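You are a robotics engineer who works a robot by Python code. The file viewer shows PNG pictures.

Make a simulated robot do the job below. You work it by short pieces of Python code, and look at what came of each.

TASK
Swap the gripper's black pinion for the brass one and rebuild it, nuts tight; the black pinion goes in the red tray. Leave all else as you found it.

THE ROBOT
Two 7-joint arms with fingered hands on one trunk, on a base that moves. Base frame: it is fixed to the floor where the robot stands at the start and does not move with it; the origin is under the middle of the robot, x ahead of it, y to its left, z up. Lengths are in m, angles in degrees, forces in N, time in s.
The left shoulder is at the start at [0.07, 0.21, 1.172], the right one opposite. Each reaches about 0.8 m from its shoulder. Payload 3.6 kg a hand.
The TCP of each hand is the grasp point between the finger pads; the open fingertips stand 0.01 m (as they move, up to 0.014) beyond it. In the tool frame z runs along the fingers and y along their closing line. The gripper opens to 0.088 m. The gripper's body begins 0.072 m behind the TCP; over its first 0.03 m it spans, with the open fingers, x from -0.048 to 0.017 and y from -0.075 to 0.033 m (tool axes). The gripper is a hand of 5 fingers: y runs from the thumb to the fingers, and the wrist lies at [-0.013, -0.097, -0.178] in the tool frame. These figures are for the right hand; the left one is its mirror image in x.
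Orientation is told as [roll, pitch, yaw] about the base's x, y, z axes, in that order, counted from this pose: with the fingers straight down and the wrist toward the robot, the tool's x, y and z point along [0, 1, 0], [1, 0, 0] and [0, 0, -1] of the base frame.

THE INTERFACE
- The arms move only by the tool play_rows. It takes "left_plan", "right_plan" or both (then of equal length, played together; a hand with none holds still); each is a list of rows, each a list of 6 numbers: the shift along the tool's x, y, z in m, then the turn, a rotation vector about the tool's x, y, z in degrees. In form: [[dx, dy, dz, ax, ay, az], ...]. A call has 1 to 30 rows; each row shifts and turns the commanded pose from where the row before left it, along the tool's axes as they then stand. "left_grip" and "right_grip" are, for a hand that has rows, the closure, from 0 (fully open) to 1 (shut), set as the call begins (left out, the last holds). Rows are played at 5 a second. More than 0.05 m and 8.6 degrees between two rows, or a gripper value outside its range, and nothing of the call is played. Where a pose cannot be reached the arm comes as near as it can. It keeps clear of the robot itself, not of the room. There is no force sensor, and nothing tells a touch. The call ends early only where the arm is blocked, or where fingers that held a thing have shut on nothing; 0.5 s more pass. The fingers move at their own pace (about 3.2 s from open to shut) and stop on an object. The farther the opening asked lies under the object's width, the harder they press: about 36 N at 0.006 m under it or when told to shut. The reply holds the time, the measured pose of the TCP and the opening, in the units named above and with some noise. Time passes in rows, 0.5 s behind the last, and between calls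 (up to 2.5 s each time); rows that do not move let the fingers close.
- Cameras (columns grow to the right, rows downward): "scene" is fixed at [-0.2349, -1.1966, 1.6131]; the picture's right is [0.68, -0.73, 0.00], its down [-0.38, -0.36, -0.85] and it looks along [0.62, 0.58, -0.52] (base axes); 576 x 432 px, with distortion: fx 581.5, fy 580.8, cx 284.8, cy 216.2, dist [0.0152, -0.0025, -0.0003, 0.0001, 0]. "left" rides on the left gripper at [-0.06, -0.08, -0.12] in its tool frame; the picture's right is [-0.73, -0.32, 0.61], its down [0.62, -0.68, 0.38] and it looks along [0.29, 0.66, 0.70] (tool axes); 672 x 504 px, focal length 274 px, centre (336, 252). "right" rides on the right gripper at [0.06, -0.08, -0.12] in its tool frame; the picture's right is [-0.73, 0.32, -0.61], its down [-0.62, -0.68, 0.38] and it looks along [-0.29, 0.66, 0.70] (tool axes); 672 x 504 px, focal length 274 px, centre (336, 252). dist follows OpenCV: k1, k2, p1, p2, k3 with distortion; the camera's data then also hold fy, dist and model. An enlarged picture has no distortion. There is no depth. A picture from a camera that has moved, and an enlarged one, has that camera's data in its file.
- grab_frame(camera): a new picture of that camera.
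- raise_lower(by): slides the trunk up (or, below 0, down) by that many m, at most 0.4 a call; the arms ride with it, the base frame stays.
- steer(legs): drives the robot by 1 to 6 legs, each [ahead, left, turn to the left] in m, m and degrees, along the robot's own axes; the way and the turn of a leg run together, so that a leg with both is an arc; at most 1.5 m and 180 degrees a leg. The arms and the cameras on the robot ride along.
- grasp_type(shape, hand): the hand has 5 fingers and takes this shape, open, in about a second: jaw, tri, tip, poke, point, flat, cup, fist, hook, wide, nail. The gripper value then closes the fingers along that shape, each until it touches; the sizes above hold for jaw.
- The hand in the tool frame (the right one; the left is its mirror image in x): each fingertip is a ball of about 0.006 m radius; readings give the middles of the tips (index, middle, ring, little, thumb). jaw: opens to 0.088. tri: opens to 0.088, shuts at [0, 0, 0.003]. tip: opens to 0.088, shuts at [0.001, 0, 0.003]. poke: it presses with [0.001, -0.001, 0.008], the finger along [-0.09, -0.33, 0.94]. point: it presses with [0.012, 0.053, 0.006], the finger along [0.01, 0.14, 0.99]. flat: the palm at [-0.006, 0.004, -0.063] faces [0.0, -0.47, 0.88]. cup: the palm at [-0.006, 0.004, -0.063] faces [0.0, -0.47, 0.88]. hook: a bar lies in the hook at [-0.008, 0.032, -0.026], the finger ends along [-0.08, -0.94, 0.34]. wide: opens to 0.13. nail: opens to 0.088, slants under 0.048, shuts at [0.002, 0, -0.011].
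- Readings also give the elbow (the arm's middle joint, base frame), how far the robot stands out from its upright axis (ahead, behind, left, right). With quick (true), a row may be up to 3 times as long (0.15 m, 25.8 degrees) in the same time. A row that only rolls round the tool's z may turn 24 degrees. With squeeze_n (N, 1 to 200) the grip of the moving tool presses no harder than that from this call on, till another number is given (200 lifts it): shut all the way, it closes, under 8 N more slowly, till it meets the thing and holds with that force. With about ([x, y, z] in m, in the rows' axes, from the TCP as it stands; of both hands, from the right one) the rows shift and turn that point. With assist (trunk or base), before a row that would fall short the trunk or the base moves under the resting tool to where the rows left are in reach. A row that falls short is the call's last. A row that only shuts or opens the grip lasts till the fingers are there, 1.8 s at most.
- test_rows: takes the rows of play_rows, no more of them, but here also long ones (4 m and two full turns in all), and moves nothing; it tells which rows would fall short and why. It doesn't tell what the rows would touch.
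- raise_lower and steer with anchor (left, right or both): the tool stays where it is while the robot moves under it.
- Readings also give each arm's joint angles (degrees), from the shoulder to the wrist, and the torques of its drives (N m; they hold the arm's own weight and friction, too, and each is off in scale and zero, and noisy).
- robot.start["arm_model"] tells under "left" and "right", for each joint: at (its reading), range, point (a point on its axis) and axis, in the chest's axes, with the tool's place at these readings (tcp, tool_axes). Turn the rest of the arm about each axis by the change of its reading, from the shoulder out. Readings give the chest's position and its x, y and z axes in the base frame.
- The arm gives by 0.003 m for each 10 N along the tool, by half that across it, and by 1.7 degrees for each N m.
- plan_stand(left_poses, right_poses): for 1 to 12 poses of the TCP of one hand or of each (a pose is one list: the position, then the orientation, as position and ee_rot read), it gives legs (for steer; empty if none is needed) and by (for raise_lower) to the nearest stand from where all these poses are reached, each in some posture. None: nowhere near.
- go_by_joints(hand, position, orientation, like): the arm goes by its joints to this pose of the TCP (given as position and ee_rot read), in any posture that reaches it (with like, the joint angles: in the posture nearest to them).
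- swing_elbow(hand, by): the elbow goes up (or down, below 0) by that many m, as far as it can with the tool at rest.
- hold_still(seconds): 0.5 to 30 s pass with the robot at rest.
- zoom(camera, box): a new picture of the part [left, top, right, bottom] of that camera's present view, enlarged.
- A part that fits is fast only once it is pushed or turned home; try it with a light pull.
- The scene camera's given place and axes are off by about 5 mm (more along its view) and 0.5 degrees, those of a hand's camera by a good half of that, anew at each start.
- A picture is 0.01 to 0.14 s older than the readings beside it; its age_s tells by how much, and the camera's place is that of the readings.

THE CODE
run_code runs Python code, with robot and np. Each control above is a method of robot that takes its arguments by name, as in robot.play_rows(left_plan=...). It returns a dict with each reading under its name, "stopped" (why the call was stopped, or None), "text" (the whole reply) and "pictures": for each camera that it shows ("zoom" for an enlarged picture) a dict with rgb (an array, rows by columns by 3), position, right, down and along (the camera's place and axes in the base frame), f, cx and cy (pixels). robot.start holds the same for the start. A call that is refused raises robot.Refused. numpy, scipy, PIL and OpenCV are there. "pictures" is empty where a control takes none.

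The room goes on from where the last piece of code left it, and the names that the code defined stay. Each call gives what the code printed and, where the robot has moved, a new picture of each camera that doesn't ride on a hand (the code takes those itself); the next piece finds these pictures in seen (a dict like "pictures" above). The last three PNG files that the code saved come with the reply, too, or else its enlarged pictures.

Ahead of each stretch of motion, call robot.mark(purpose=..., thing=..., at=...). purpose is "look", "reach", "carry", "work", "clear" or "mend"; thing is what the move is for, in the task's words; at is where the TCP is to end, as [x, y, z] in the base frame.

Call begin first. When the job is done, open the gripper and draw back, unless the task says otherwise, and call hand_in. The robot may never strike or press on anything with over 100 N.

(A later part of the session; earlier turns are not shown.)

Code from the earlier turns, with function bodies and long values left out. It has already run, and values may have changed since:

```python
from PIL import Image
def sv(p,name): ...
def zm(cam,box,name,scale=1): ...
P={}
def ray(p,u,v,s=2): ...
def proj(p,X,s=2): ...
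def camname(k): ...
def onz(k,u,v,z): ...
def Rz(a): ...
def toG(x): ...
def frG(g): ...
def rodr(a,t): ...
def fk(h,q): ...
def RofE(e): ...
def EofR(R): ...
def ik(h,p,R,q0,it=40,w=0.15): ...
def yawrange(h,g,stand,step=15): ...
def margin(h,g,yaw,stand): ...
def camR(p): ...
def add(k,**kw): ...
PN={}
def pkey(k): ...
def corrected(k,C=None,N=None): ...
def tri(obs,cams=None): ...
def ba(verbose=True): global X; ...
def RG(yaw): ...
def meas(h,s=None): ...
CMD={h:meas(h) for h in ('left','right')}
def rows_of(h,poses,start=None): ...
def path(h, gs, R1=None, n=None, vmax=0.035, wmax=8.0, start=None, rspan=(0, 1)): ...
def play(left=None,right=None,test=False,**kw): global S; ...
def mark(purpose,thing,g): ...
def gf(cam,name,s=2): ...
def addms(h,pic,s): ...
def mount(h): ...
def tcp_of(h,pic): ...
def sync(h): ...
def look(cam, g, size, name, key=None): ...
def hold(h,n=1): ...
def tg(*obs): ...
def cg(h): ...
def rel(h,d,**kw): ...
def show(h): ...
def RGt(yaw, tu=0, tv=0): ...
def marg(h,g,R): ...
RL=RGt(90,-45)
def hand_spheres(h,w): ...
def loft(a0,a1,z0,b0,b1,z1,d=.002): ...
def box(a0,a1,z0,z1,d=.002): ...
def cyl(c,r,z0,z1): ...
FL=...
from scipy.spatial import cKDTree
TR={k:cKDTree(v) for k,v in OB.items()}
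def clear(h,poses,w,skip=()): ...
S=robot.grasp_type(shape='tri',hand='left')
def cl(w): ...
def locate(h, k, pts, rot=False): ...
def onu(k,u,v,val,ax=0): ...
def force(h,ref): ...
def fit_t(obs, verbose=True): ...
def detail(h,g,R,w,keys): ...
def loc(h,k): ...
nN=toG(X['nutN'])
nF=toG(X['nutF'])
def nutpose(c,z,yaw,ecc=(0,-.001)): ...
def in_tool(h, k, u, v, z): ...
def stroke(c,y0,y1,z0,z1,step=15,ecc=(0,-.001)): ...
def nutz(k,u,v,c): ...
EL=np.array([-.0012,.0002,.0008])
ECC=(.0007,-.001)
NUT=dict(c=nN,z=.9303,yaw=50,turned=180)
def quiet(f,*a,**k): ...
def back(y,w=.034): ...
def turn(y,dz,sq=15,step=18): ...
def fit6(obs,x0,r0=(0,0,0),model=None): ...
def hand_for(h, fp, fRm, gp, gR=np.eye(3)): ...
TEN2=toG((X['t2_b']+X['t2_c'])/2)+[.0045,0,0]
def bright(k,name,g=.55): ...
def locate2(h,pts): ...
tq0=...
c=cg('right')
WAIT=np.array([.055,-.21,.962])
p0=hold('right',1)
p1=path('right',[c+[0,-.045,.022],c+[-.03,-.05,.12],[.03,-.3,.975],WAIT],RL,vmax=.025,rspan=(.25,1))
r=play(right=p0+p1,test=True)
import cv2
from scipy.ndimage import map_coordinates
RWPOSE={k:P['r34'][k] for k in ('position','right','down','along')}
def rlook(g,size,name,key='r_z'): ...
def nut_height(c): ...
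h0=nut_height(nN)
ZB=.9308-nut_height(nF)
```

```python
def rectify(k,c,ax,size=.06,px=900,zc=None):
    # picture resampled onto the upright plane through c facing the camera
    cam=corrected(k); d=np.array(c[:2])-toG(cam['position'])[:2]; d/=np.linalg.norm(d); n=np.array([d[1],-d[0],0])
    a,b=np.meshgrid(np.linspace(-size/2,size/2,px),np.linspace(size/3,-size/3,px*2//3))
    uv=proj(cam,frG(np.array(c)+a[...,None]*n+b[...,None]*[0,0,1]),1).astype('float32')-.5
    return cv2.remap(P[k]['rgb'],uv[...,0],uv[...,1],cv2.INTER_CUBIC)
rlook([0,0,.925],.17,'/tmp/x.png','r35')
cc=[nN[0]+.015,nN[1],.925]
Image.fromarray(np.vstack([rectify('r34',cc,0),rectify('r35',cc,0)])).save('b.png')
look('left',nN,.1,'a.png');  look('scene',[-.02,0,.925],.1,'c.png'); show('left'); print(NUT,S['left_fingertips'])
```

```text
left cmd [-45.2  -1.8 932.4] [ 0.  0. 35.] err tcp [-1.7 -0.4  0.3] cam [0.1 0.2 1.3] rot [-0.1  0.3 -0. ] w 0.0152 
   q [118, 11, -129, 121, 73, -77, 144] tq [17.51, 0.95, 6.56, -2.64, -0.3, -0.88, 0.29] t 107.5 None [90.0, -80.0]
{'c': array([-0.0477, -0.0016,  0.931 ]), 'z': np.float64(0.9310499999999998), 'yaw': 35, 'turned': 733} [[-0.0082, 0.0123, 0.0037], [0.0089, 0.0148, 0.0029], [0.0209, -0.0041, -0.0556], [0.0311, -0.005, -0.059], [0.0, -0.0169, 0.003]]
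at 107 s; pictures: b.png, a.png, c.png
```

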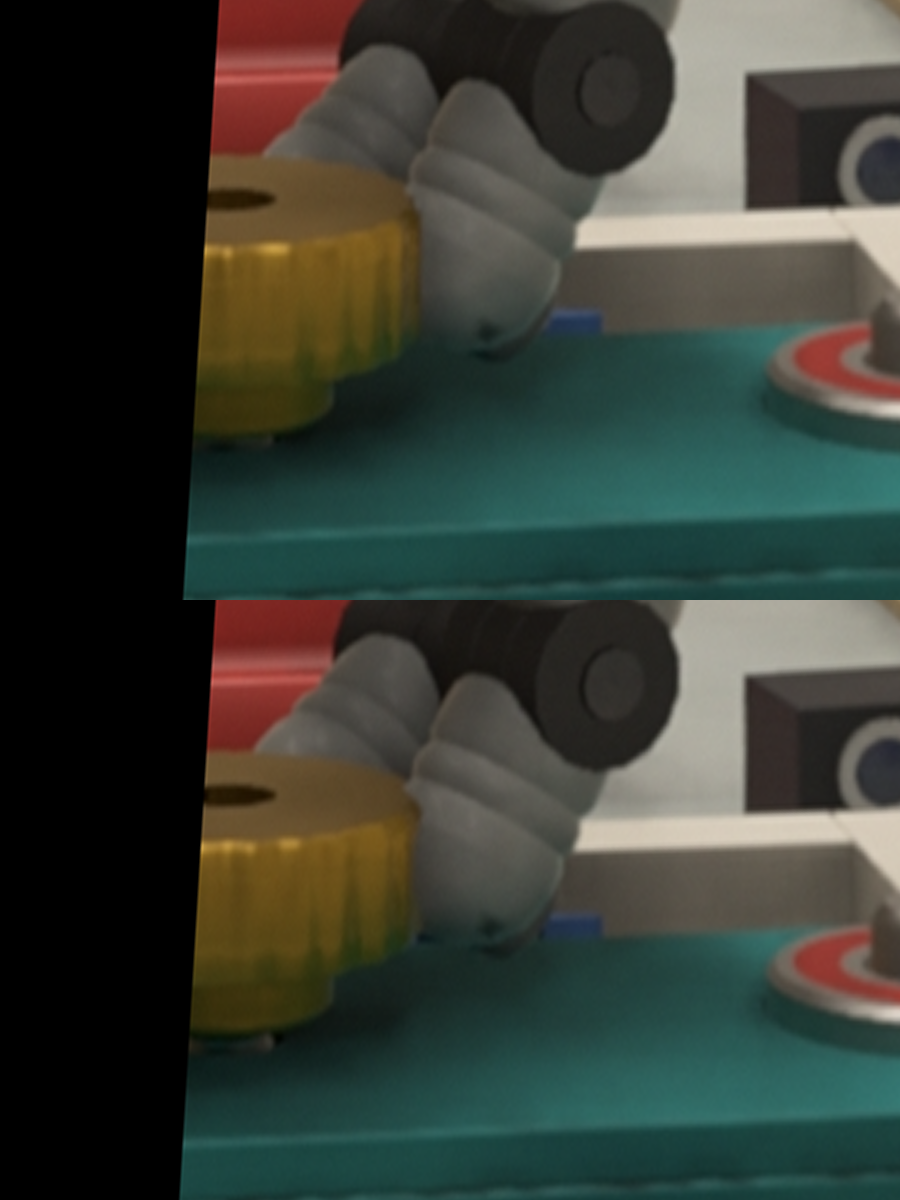

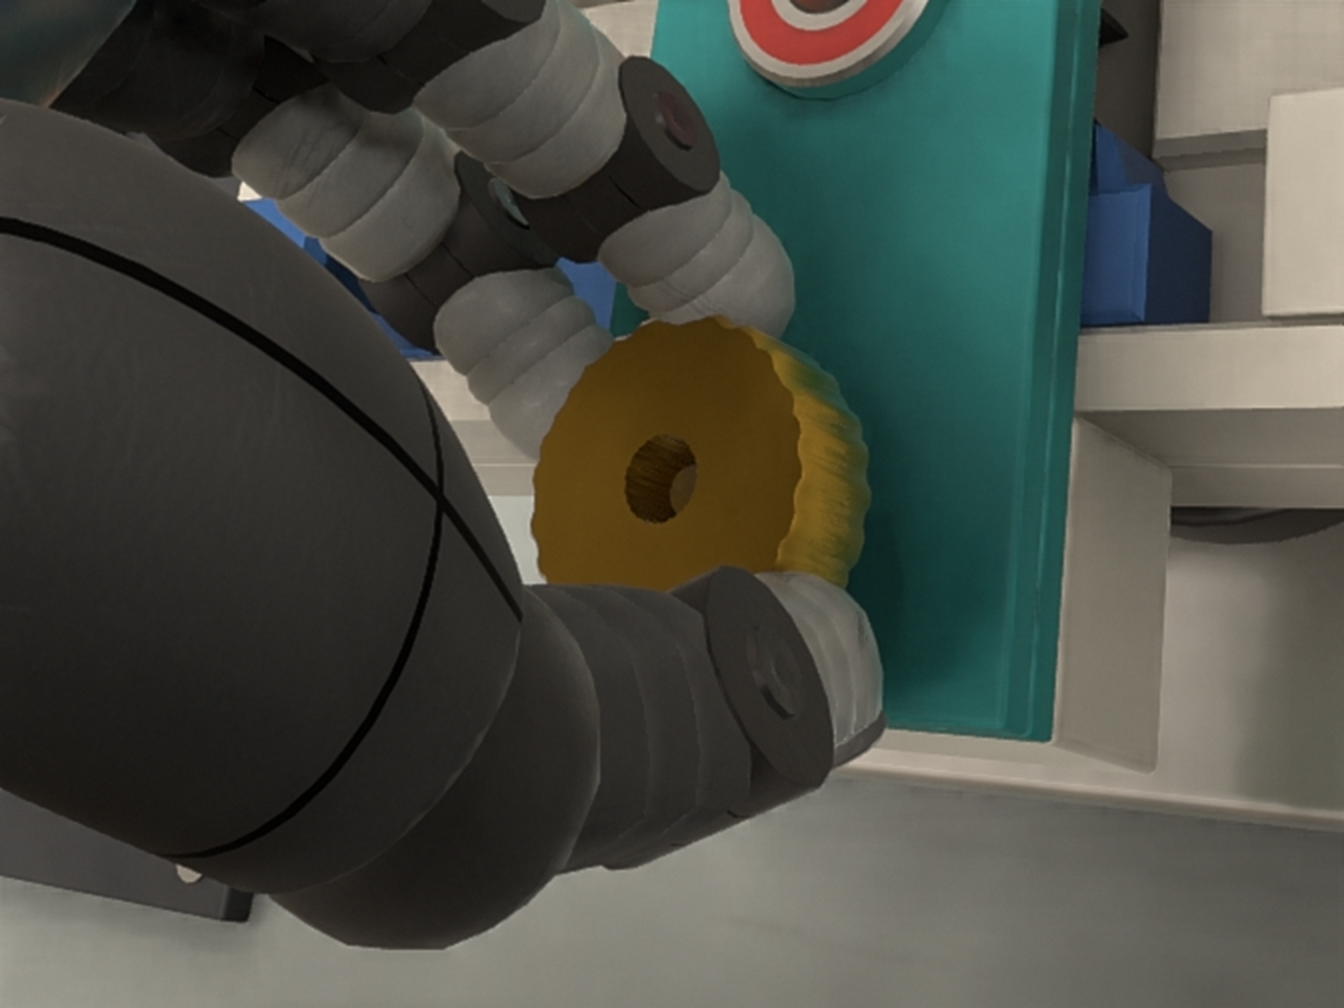

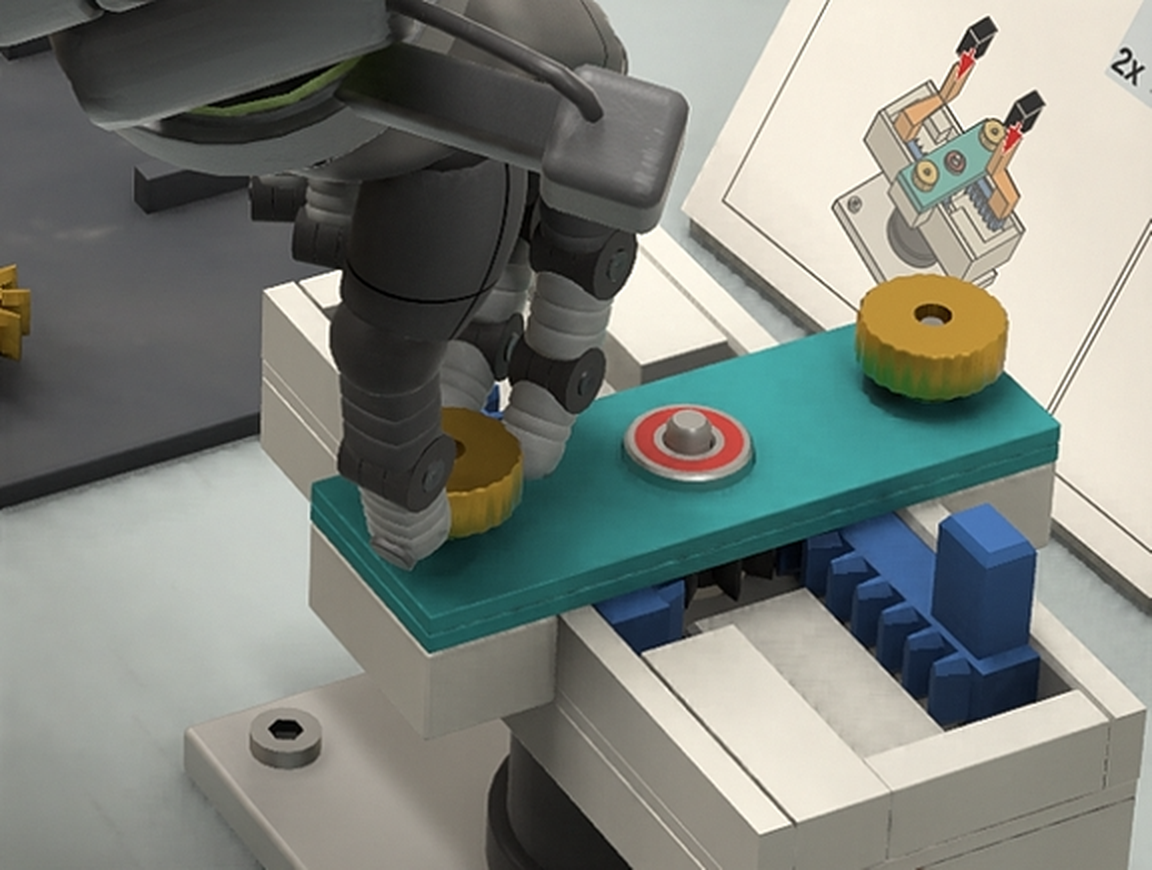

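```python
NUT['z']=cg('left')[2]+EL[2]
def back(y,z=None,w=.034):
    z=NUT['z'] if z is None else z
    quiet(play,left=hold('left')+stroke(NUT['c'],NUT['yaw'],y,NUT['z'],z,22,ECC),left_grip=cl(w)); NUT['yaw']=y; NUT['z']=z
def ref_height():
    # top edge of the housing's end wall, as the right camera sees it now
    k=rlook([-.01,-.06,.915],.08,'/tmp/x.png'); cam=corrected(k); im=P[k]['rgb'].astype(float); zs=np.arange(.904,.9125,.00005); out=[]
    for u in (-.035,-.034,-.033):
        uv=proj(cam,frG(np.c_[np.tile([u,-.0222],(len(zs),1)),zs]),1); y=map_coordinates(im[...,0],[uv[:,1]-.5,uv[:,0]-.5],order=1)
        out.append(zs[np.where(y>(y[:20].mean()+y[-10:].mean())/2)[0].max()])
    return np.mean(out)
print(ref_height(),nut_height(nF),nut_height(nN))
DREF=.9308-(nut_height(nF)-ref_height())
def ztop(c): return nut_height(c)-ref_height()+DREF
h0=ztop(nN); print(h0)
for i in range(2):
    back(-148,h0-.0018); turn(35,.0025); h1=ztop(nN); print(NUT['turned'],round(h1*1000,2),round((h1-h0)*1000,2),S['left_width'],S['left_joint torques'])
    if h1-h0>.0011: break
    h0=h1
look('left',nN,.1,'a.png'); rlook(nN,.1,'b.png'); look('scene',[-.02,0,.925],.1,'c.png');
```

```text
Traceback (most recent call last):
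  File "code67", line 13, in <module>
    print(ref_height(),nut_height(nF),nut_height(nN))
          ~~~~~~~~~~^^
  File "code67", line 11, in ref_height
    out.append(zs[np.where(y>(y[:20].mean()+y[-10:].mean())/2)[0].max()])
                  ~~~~~~~~~~~~~~~~~~~~~~~~~~~~~~~~~~~~~~~~~~~~~~~~~~~^^
ValueError: zero-size array to reduction operation maximum which has no identity
at 107 s; pictures: x.png
```

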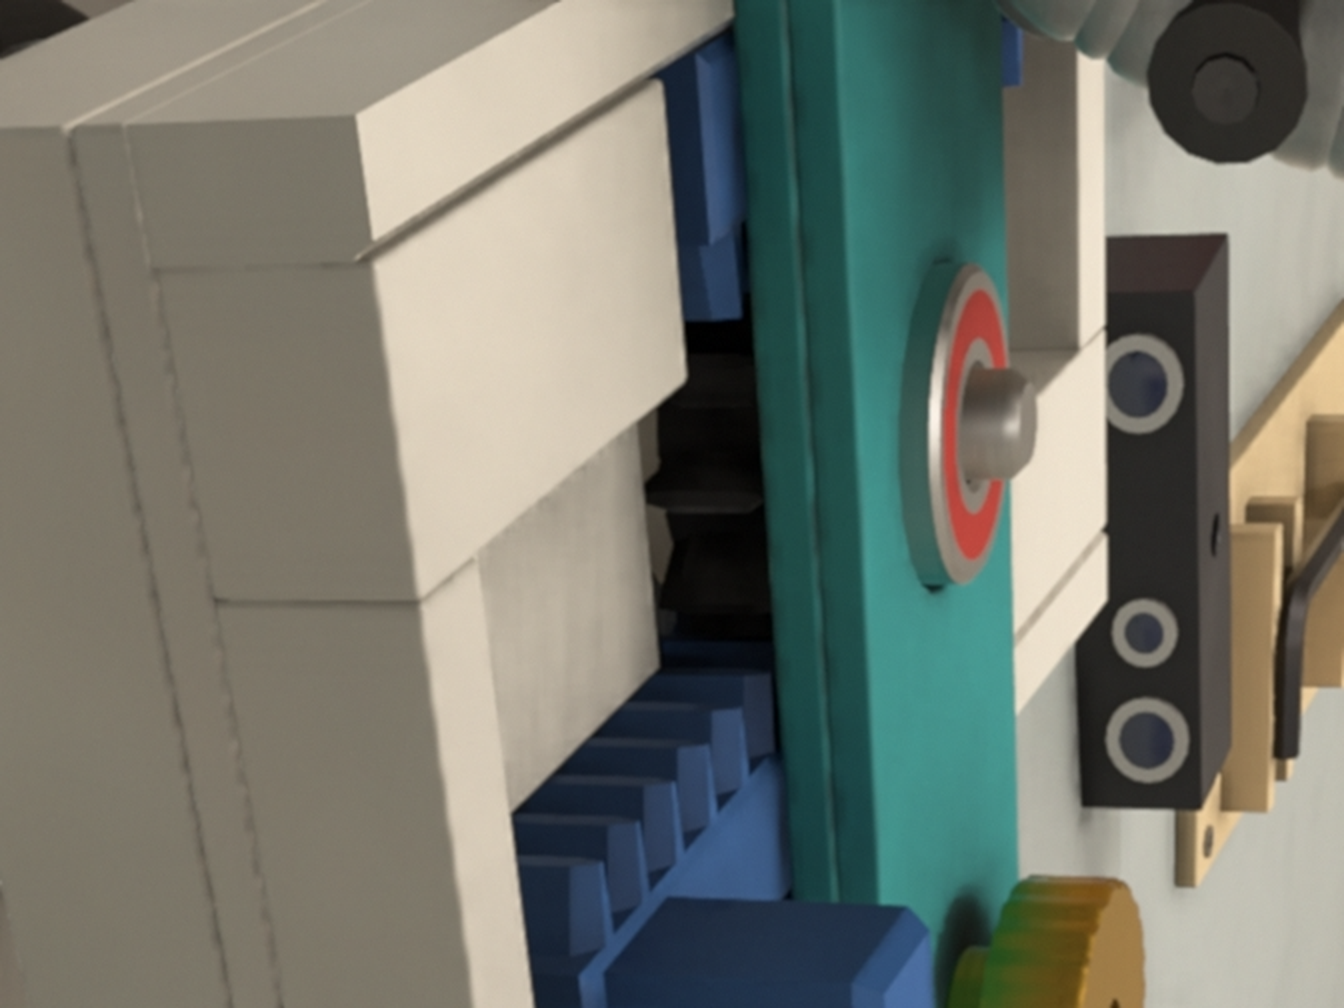

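```python
def ref_height():
    k=rlook([-.025,-.06,.915],.08,'/tmp/x.png'); cam=corrected(k); im=P[k]['rgb'].astype(float); zs=np.arange(.906,.912,.00005); out=[]
    for u in (-.026,-.022,-.018):
        uv=proj(cam,frG(np.c_[np.tile([u,-.0866],(len(zs),1)),zs]),1); y=map_coordinates(im[...,0],[uv[:,1]-.5,uv[:,0]-.5],order=1)
        out.append(zs[np.where(y<(y[:10].mean()+y[-10:].mean())/2)[0].max()])
    return np.mean(out)
print(ref_height(),nut_height(nF),nut_height(nN))
DREF=.9308-(nut_height(nF)-ref_height())
def ztop(c): return nut_height(c)-ref_height()+DREF
h0=ztop(nN); print(h0); assert .932<h0<.9336
for i in range(2):
    back(-148,h0-.0016); turn(35,.0025); h1=ztop(nN); print(NUT['turned'],round(h1*1000,2),round((h1-h0)*1000,2),S['left_width'],S['left_joint torques'])
    if h1-h0>.0011: break
    h0=h1
look('left',nN,.1,'a.png'); rlook(nN,.1,'b.png'); look('scene',[-.02,0,.925],.1,'c.png');
```

```text
0.9084666666666664 0.9300999999999995 0.9320999999999993
0.9328249999999997
916 933.56 0.73 0.0163 [17.9, 0.88, 7.6, -2.81, -0.61, -0.41, 0.34]
1099 933.92 0.36 0.0164 [18.88, 0.56, 7.64, -3.89, -0.91, -0.5, 0.37]
at 124 s; pictures: scene, a.png, b.png, c.png
```

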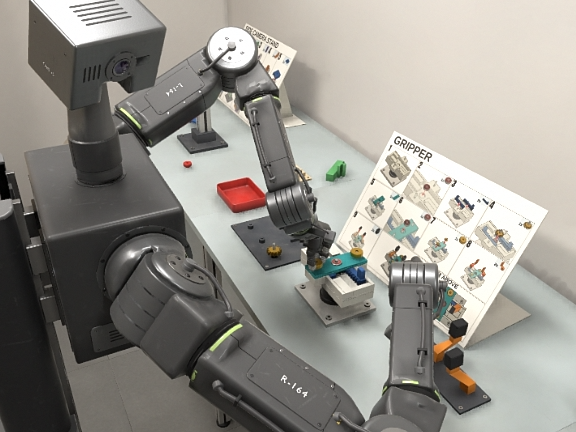

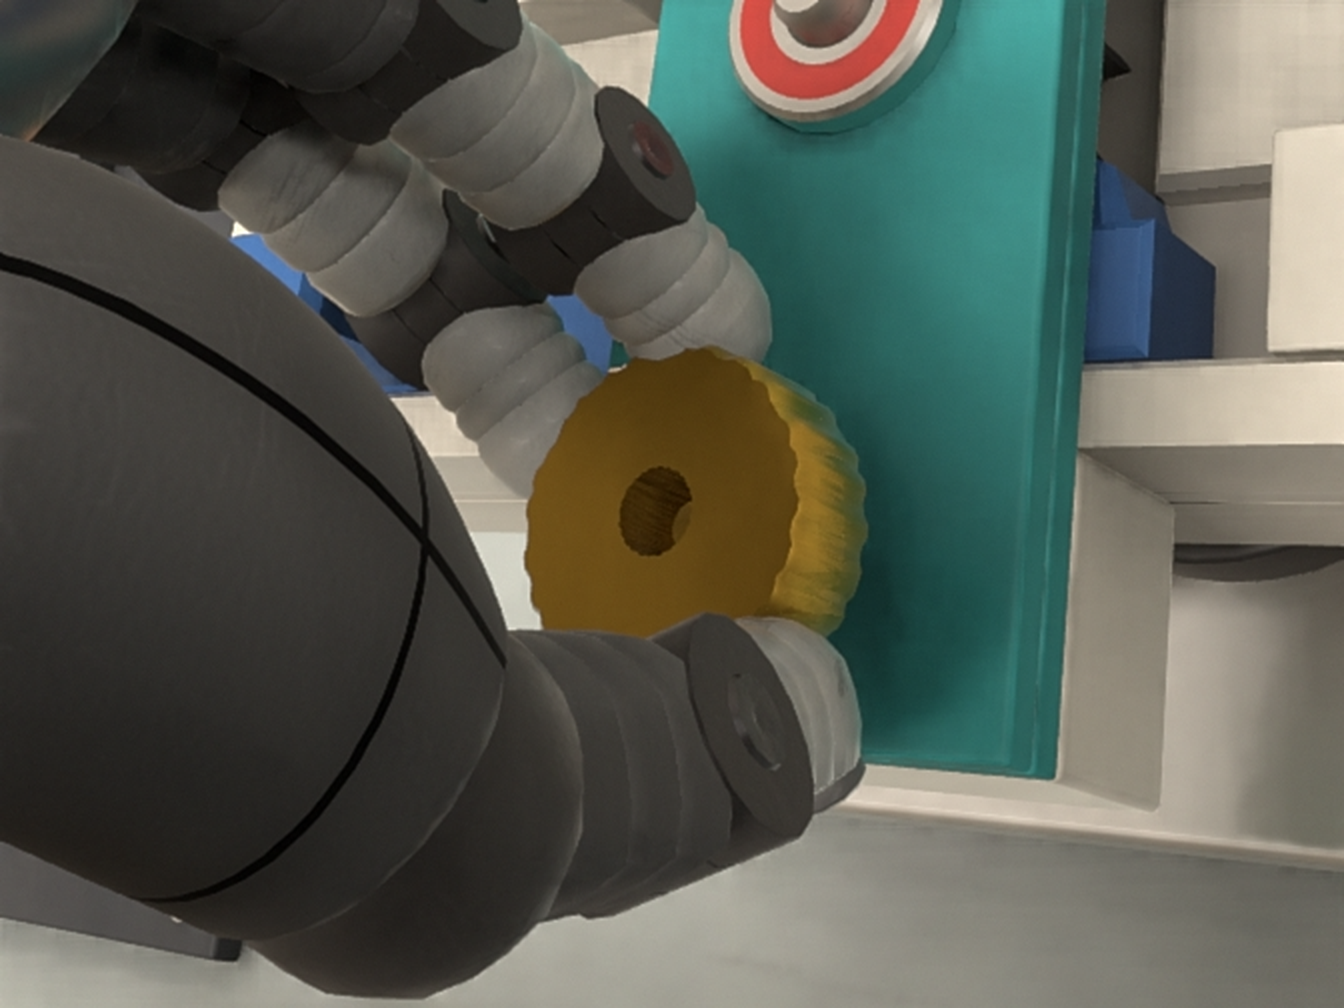

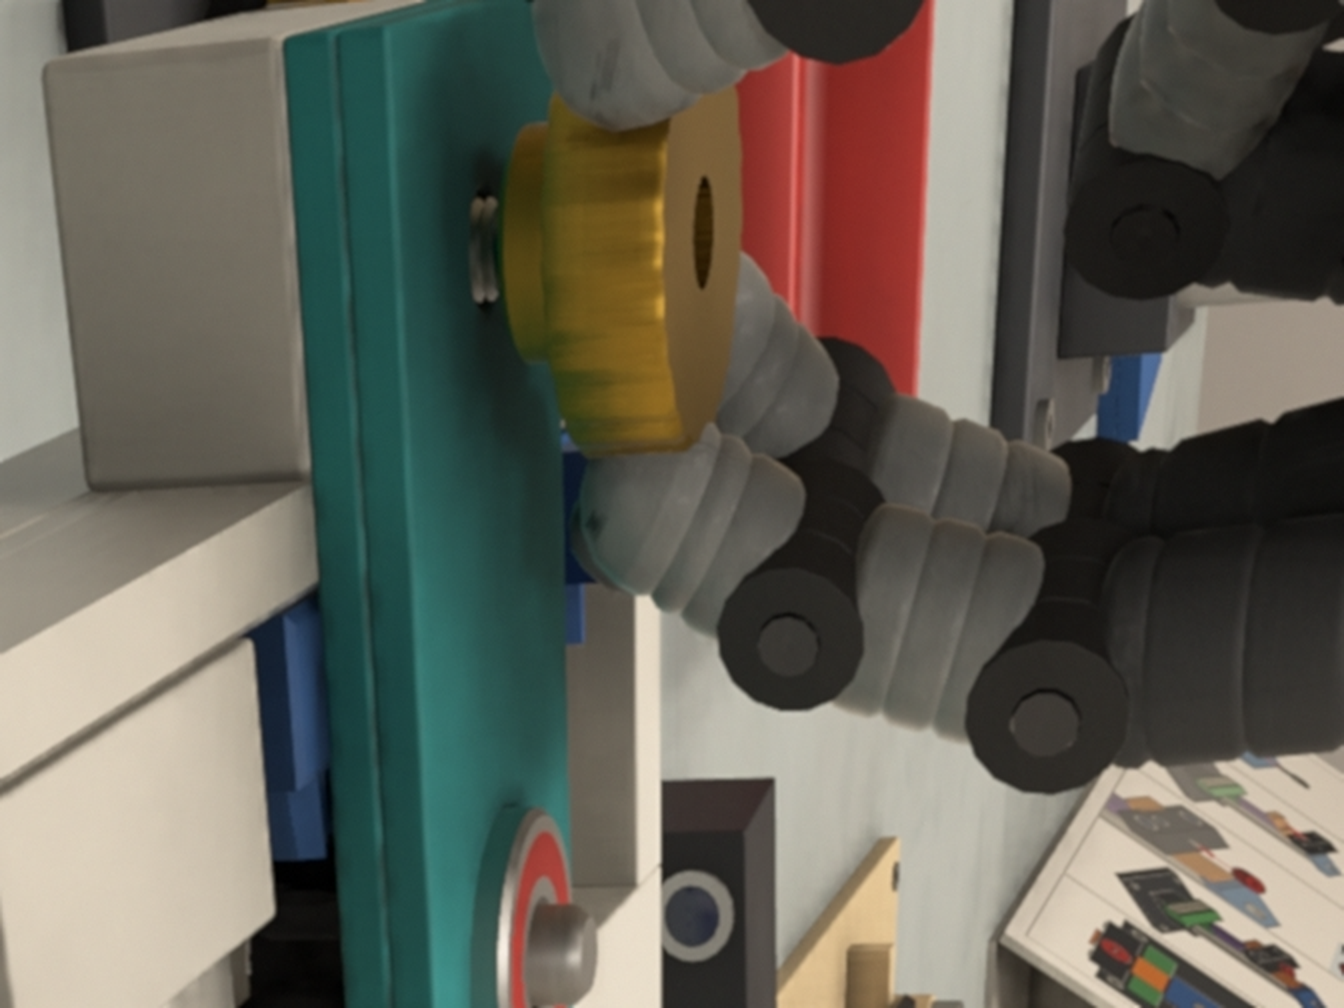

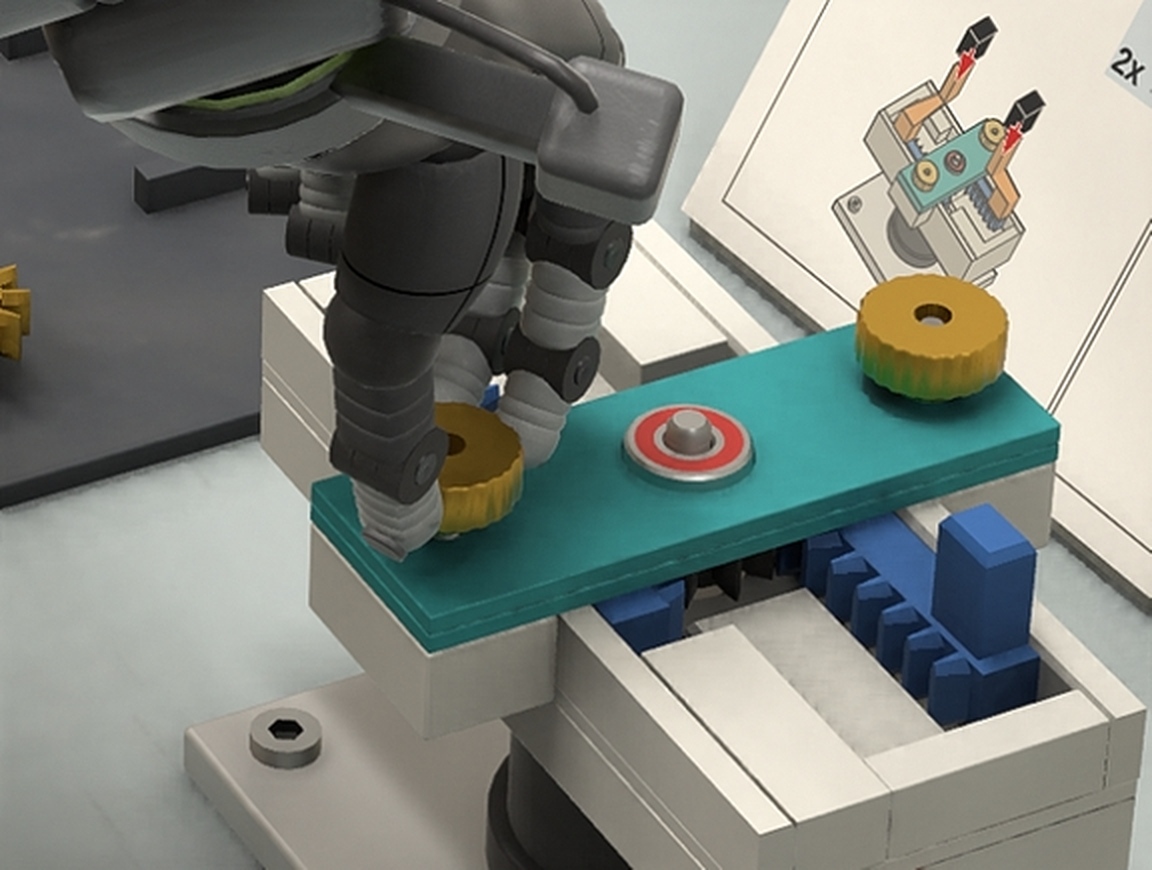

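```python
h0=h1
back(-135,h0-.0016)
WO=.078; THUMB=np.array([0,-(WO/2+.0072),.0015])
def thumbpose(c,z,yaw,ang,r):
    R=RG(yaw); a=np.radians(ang); return frG(np.array([c[0]+r*np.cos(a),c[1]+r*np.sin(a),z])-EL)-R@THUMB,R
p,R=thumbpose(nN,h0-.0045,-135,45,.024)
play(left=path('left',[toG(p)],n=10),left_grip=cl(WO),squeeze_n=200); print(S['left_fingertips'])
def orbit(c,z0,yaw,a0,turns,r=.016,per=14,lead=True,out=False,rate=.0013):
    n=int(round(abs(turns)*per)); o=[]
    for i in range(1,n+1):
        rr=r+(.002 if (lead and i==1) else 0)+(.006 if (out and i==n) else 0)
        o.append(thumbpose(c,z0+rate*turns*i/n,yaw,a0+360*turns*i/n,rr))
    return o
ob=orbit(nN,h0-.0045,-135,45,1); clear('left',ob,WO,skip=('nutN',))
look('left',nN,.1,'a.png'); rlook(nN,.1,'b.png'); look('scene',[-.02,0,.925],.1,'c.png'); print(ztop(nN))
```

```text
left cmd [-62.2 -17.5 930.1] [   0.    0. -135.] err tcp [-1.9 -0.6  1.3] cam [-2.2 -0.3  1. ] rot [-0.2  0.3  0. ] w 0.0784 
   q [92, 32, -104, 95, 129, -68, -84] tq [17.62, 0.19, 8.0, -0.73, 0.16, 0.16, 0.33] t 129.7 None [80.0, -60.0]
[[-0.0068, 0.0445, 0.0042], [0.008, 0.0448, 0.003], [0.0205, -0.0059, -0.0453], [0.0312, -0.007, -0.0524], [0.0001, -0.0449, 0.0034]]
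4:cover/thumb0 4:cover/thumb0 4:cover/thumb0 4:cover/thumb0 4:cover/thumb0 4:cover/thumb0 4:cover/thumb0 4:cover/thumb0 4:cover/thumb0 4:cover/thumb0 4:cover/thumb0 5:cover/thumb0 5:cover/thumb0 5:cover/thumb0
0.934383333333333
at 130 s; pictures: scene, b.png, c.png, x.png
```

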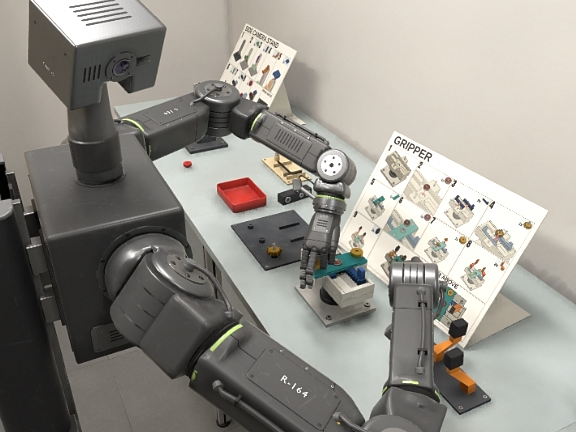

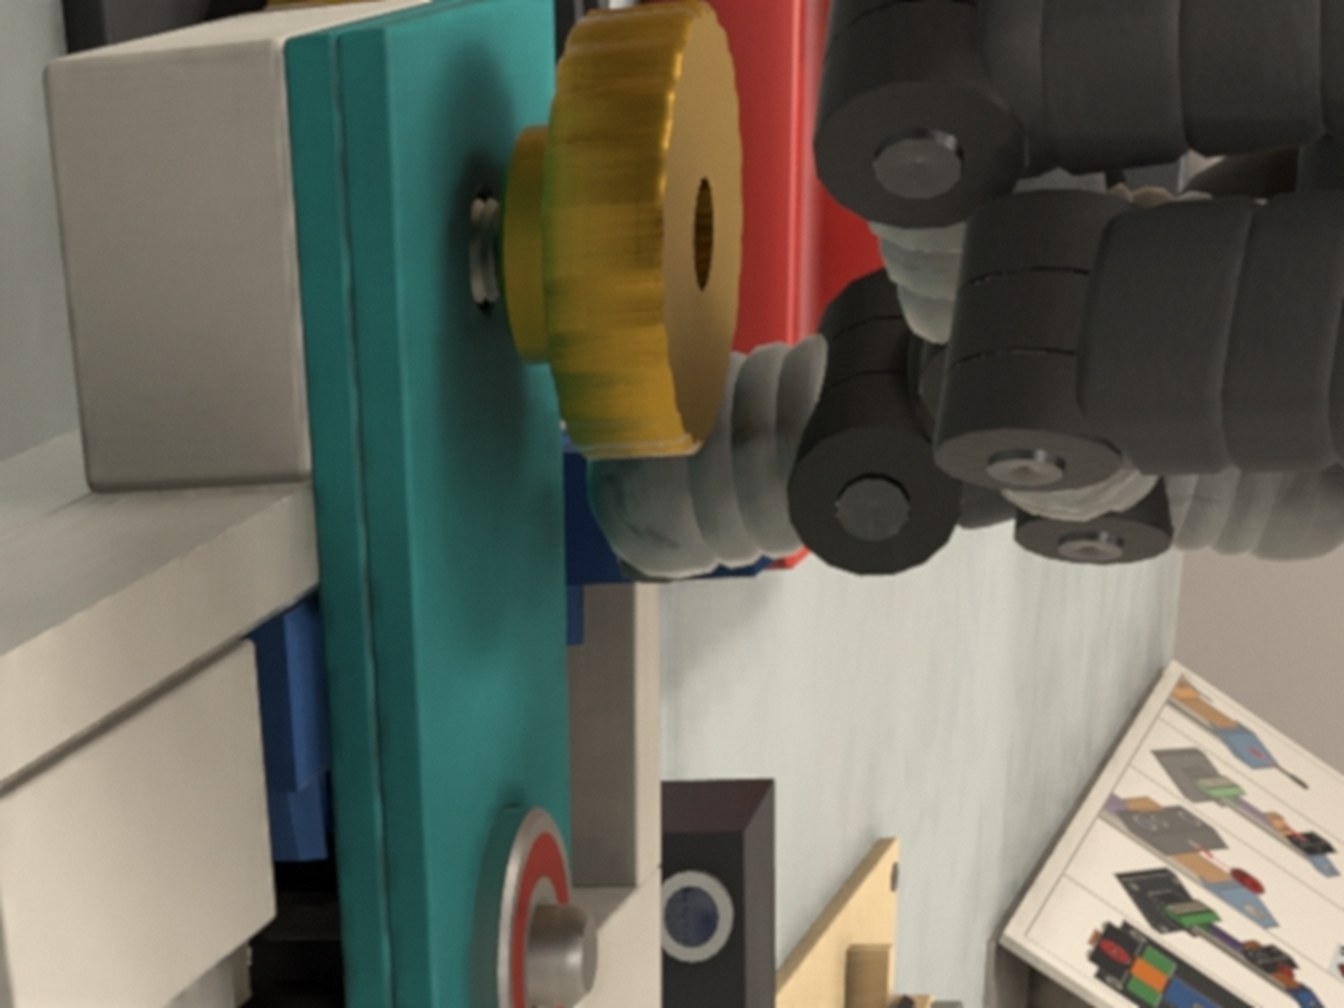

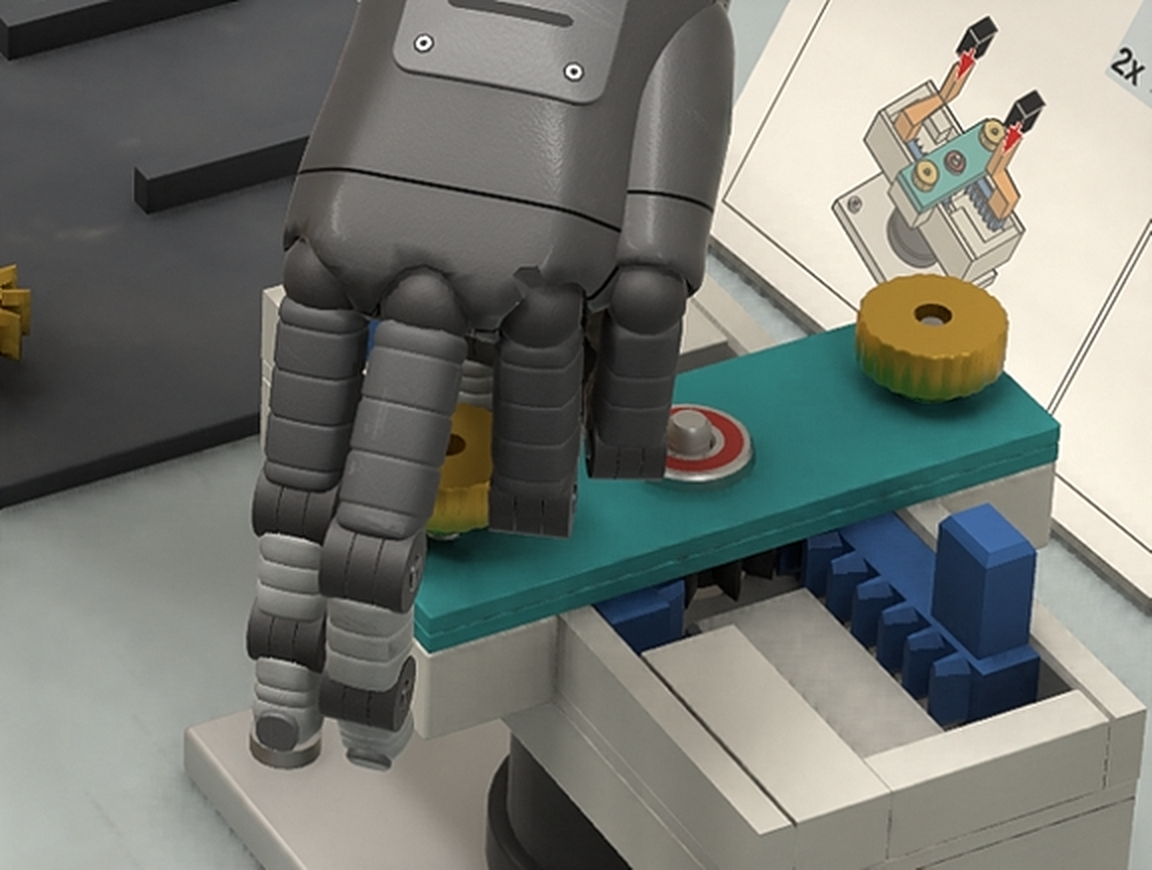

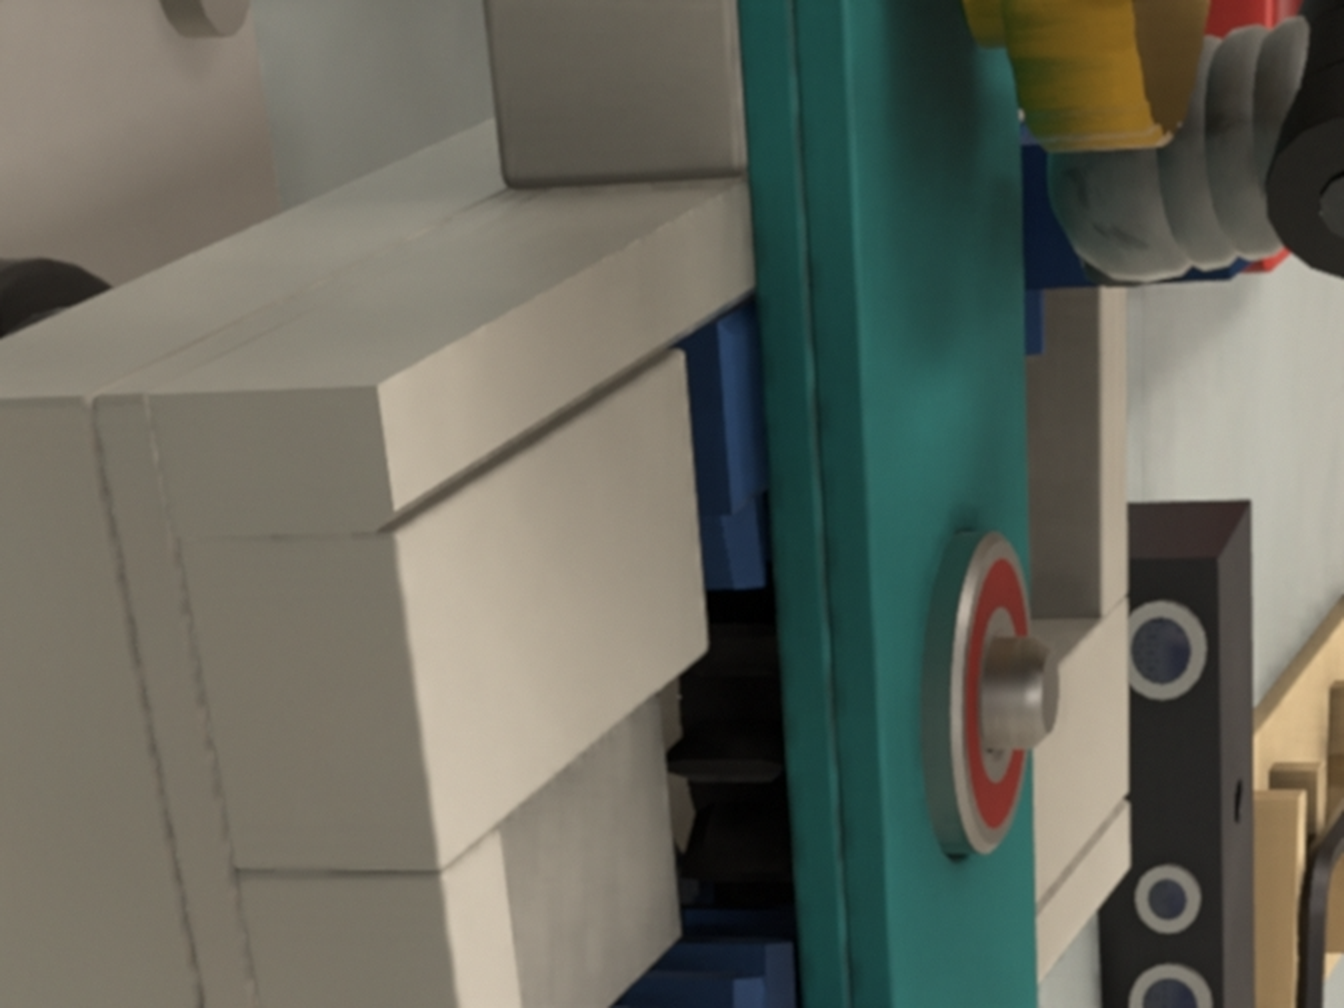

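```python
def zm(cam,box,name,scale=1):
    p=robot.zoom(camera=cam,box=box)['pictures']['zoom']
    if name and not name.startswith('/tmp'):
        im=Image.fromarray(p['rgb']); im.resize((int(im.width*scale),int(im.height*scale)),Image.LANCZOS).save(name)
    return p
THUMB=np.array([0,-.0455,.002]); EL=np.array([-.0015,0,.001])
h0=ztop(nN); tq0=np.array(S['left_joint torques'])
play(left=orbit(nN,h0-.0048,-135,45,2)); force('left',tq0); print(S['left_fingertips'][4])
h1=ztop(nN); print(h0,h1)
look('left',nN,.1,'a.png'); rlook(nN,.1,'b.png');
```

```text
left cmd [-67.  -22.4 933.2] [   0.    0. -135.] err tcp [0.7 0.8 1.5] cam [-0.3  0.1  0.5] rot [-0.3  0.3 -0.1] w 0.0791 
   q [94, 32, -105, 96, 130, -67, -83] tq [17.41, -0.37, 8.72, -0.56, 0.51, 0.01, 0.28] t 135.9 None [90.0, -50.0]
hand pushes with [-1.1 -0.2  1.8] N
[-0.0037, -0.0483, 0.0019]
0.934383333333333 0.9344166666666663
at 136 s; pictures: scene, a.png, b.png
```

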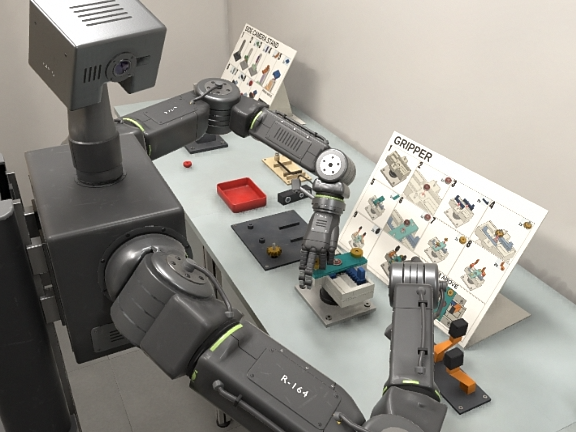

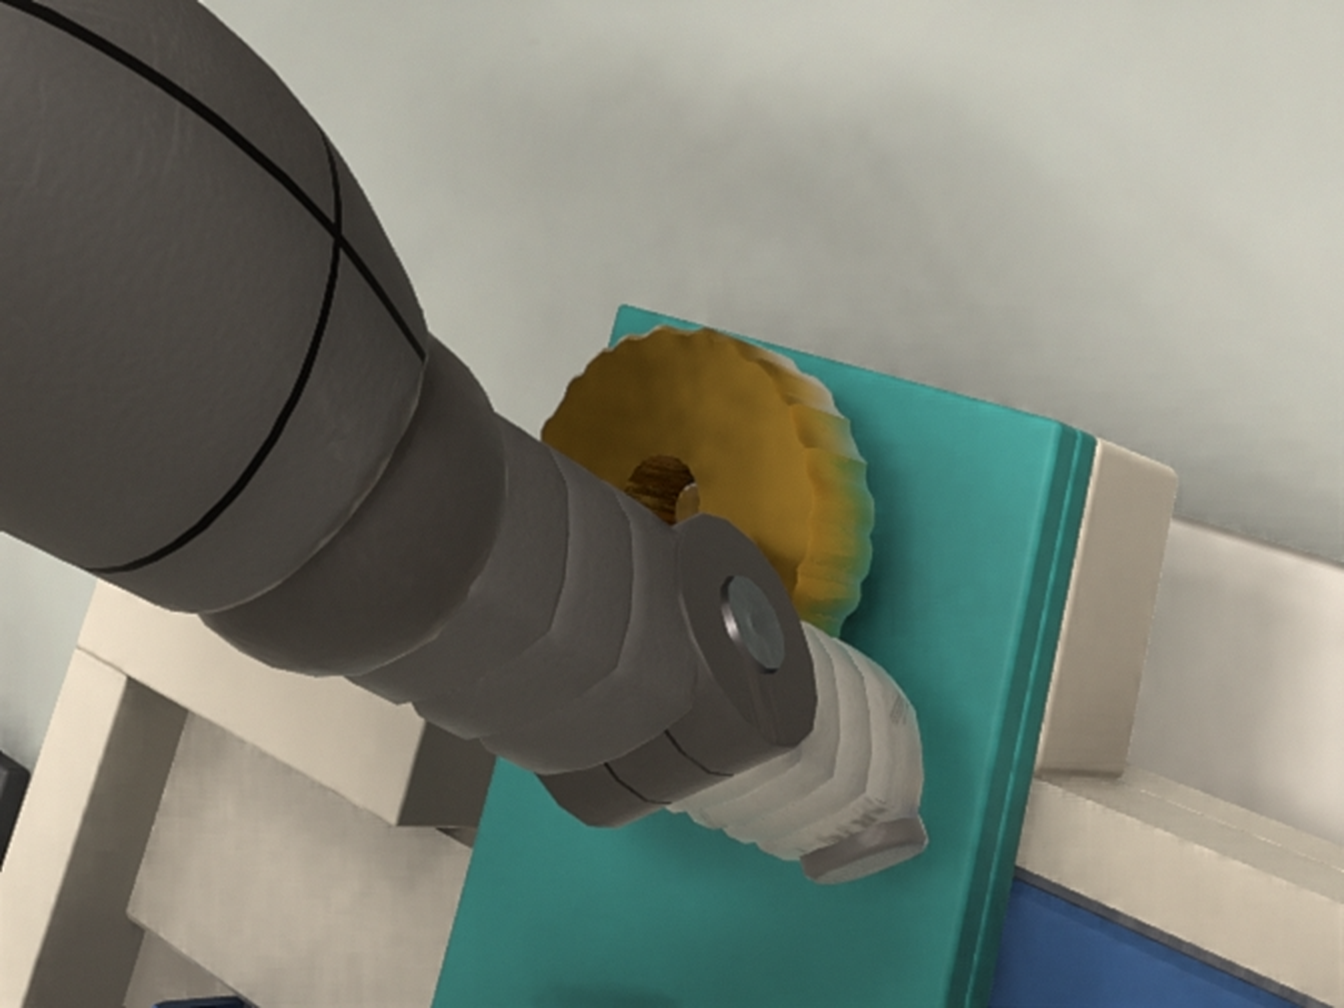

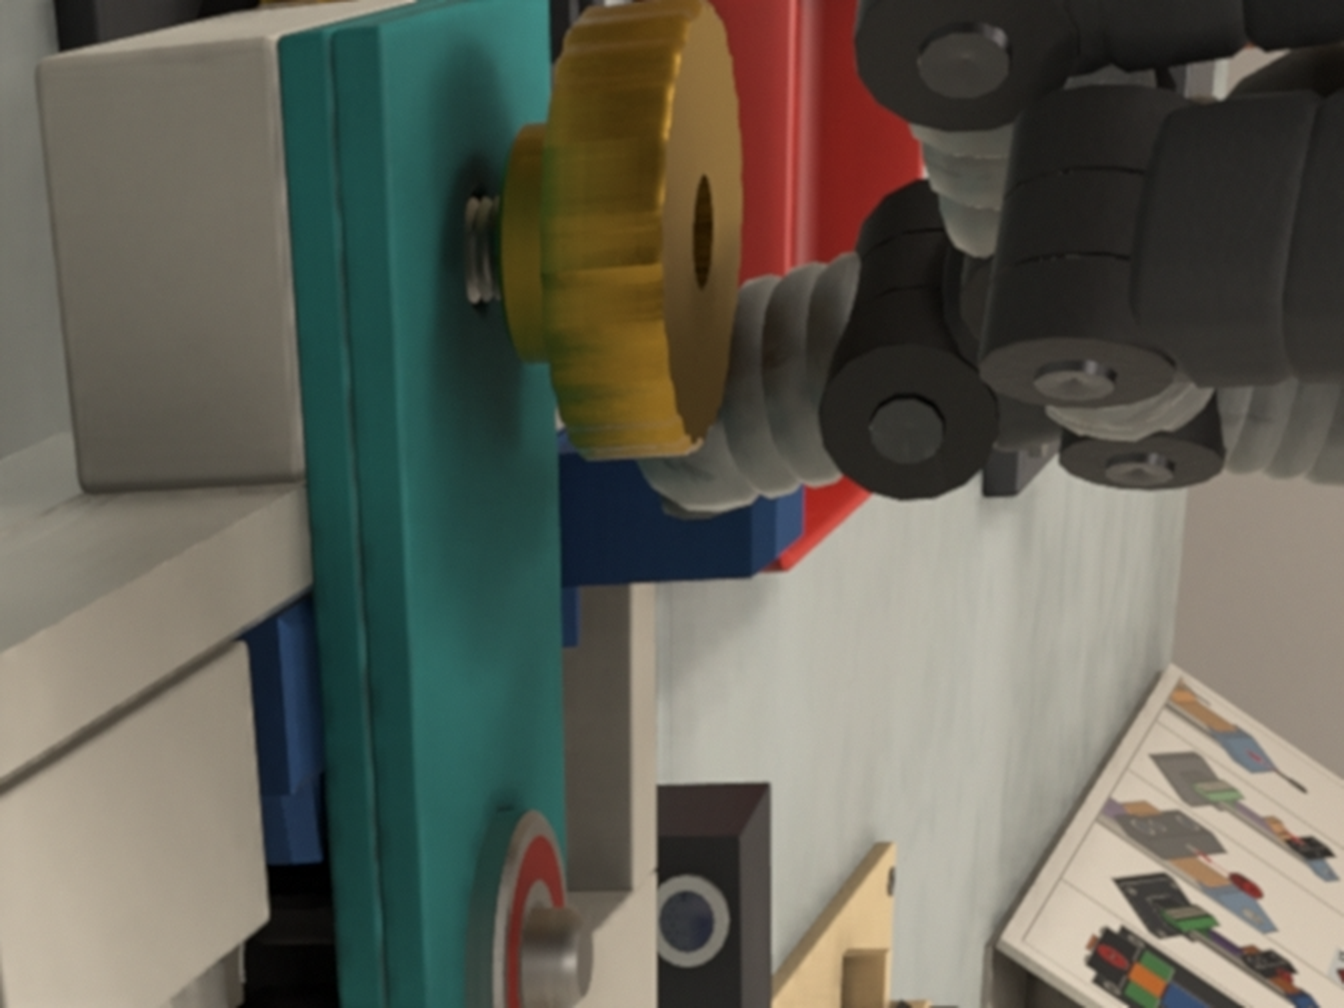

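```python
EL=np.array([-.0012,.0001,.0009])
h0=.9343
NUT.update(z=h0-.0016,yaw=-145)
p,R=nutpose(nN,NUT['z'],-145,ECC)
quiet(play,left=path('left',[toG(p)],R,n=9),left_grip=cl(.036))
turn(35,.0025); h1=ztop(nN); print(h1,S['left_width'],S['left_joint torques'])
look('left',nN,.1,'a.png'); rlook(nN,.1,'b.png');
```

```text
0.9349416666666663 0.015 [19.47, 0.05, 7.85, -3.84, -0.99, -0.18, 0.45]
at 142 s; pictures: scene, a.png, b.png
```

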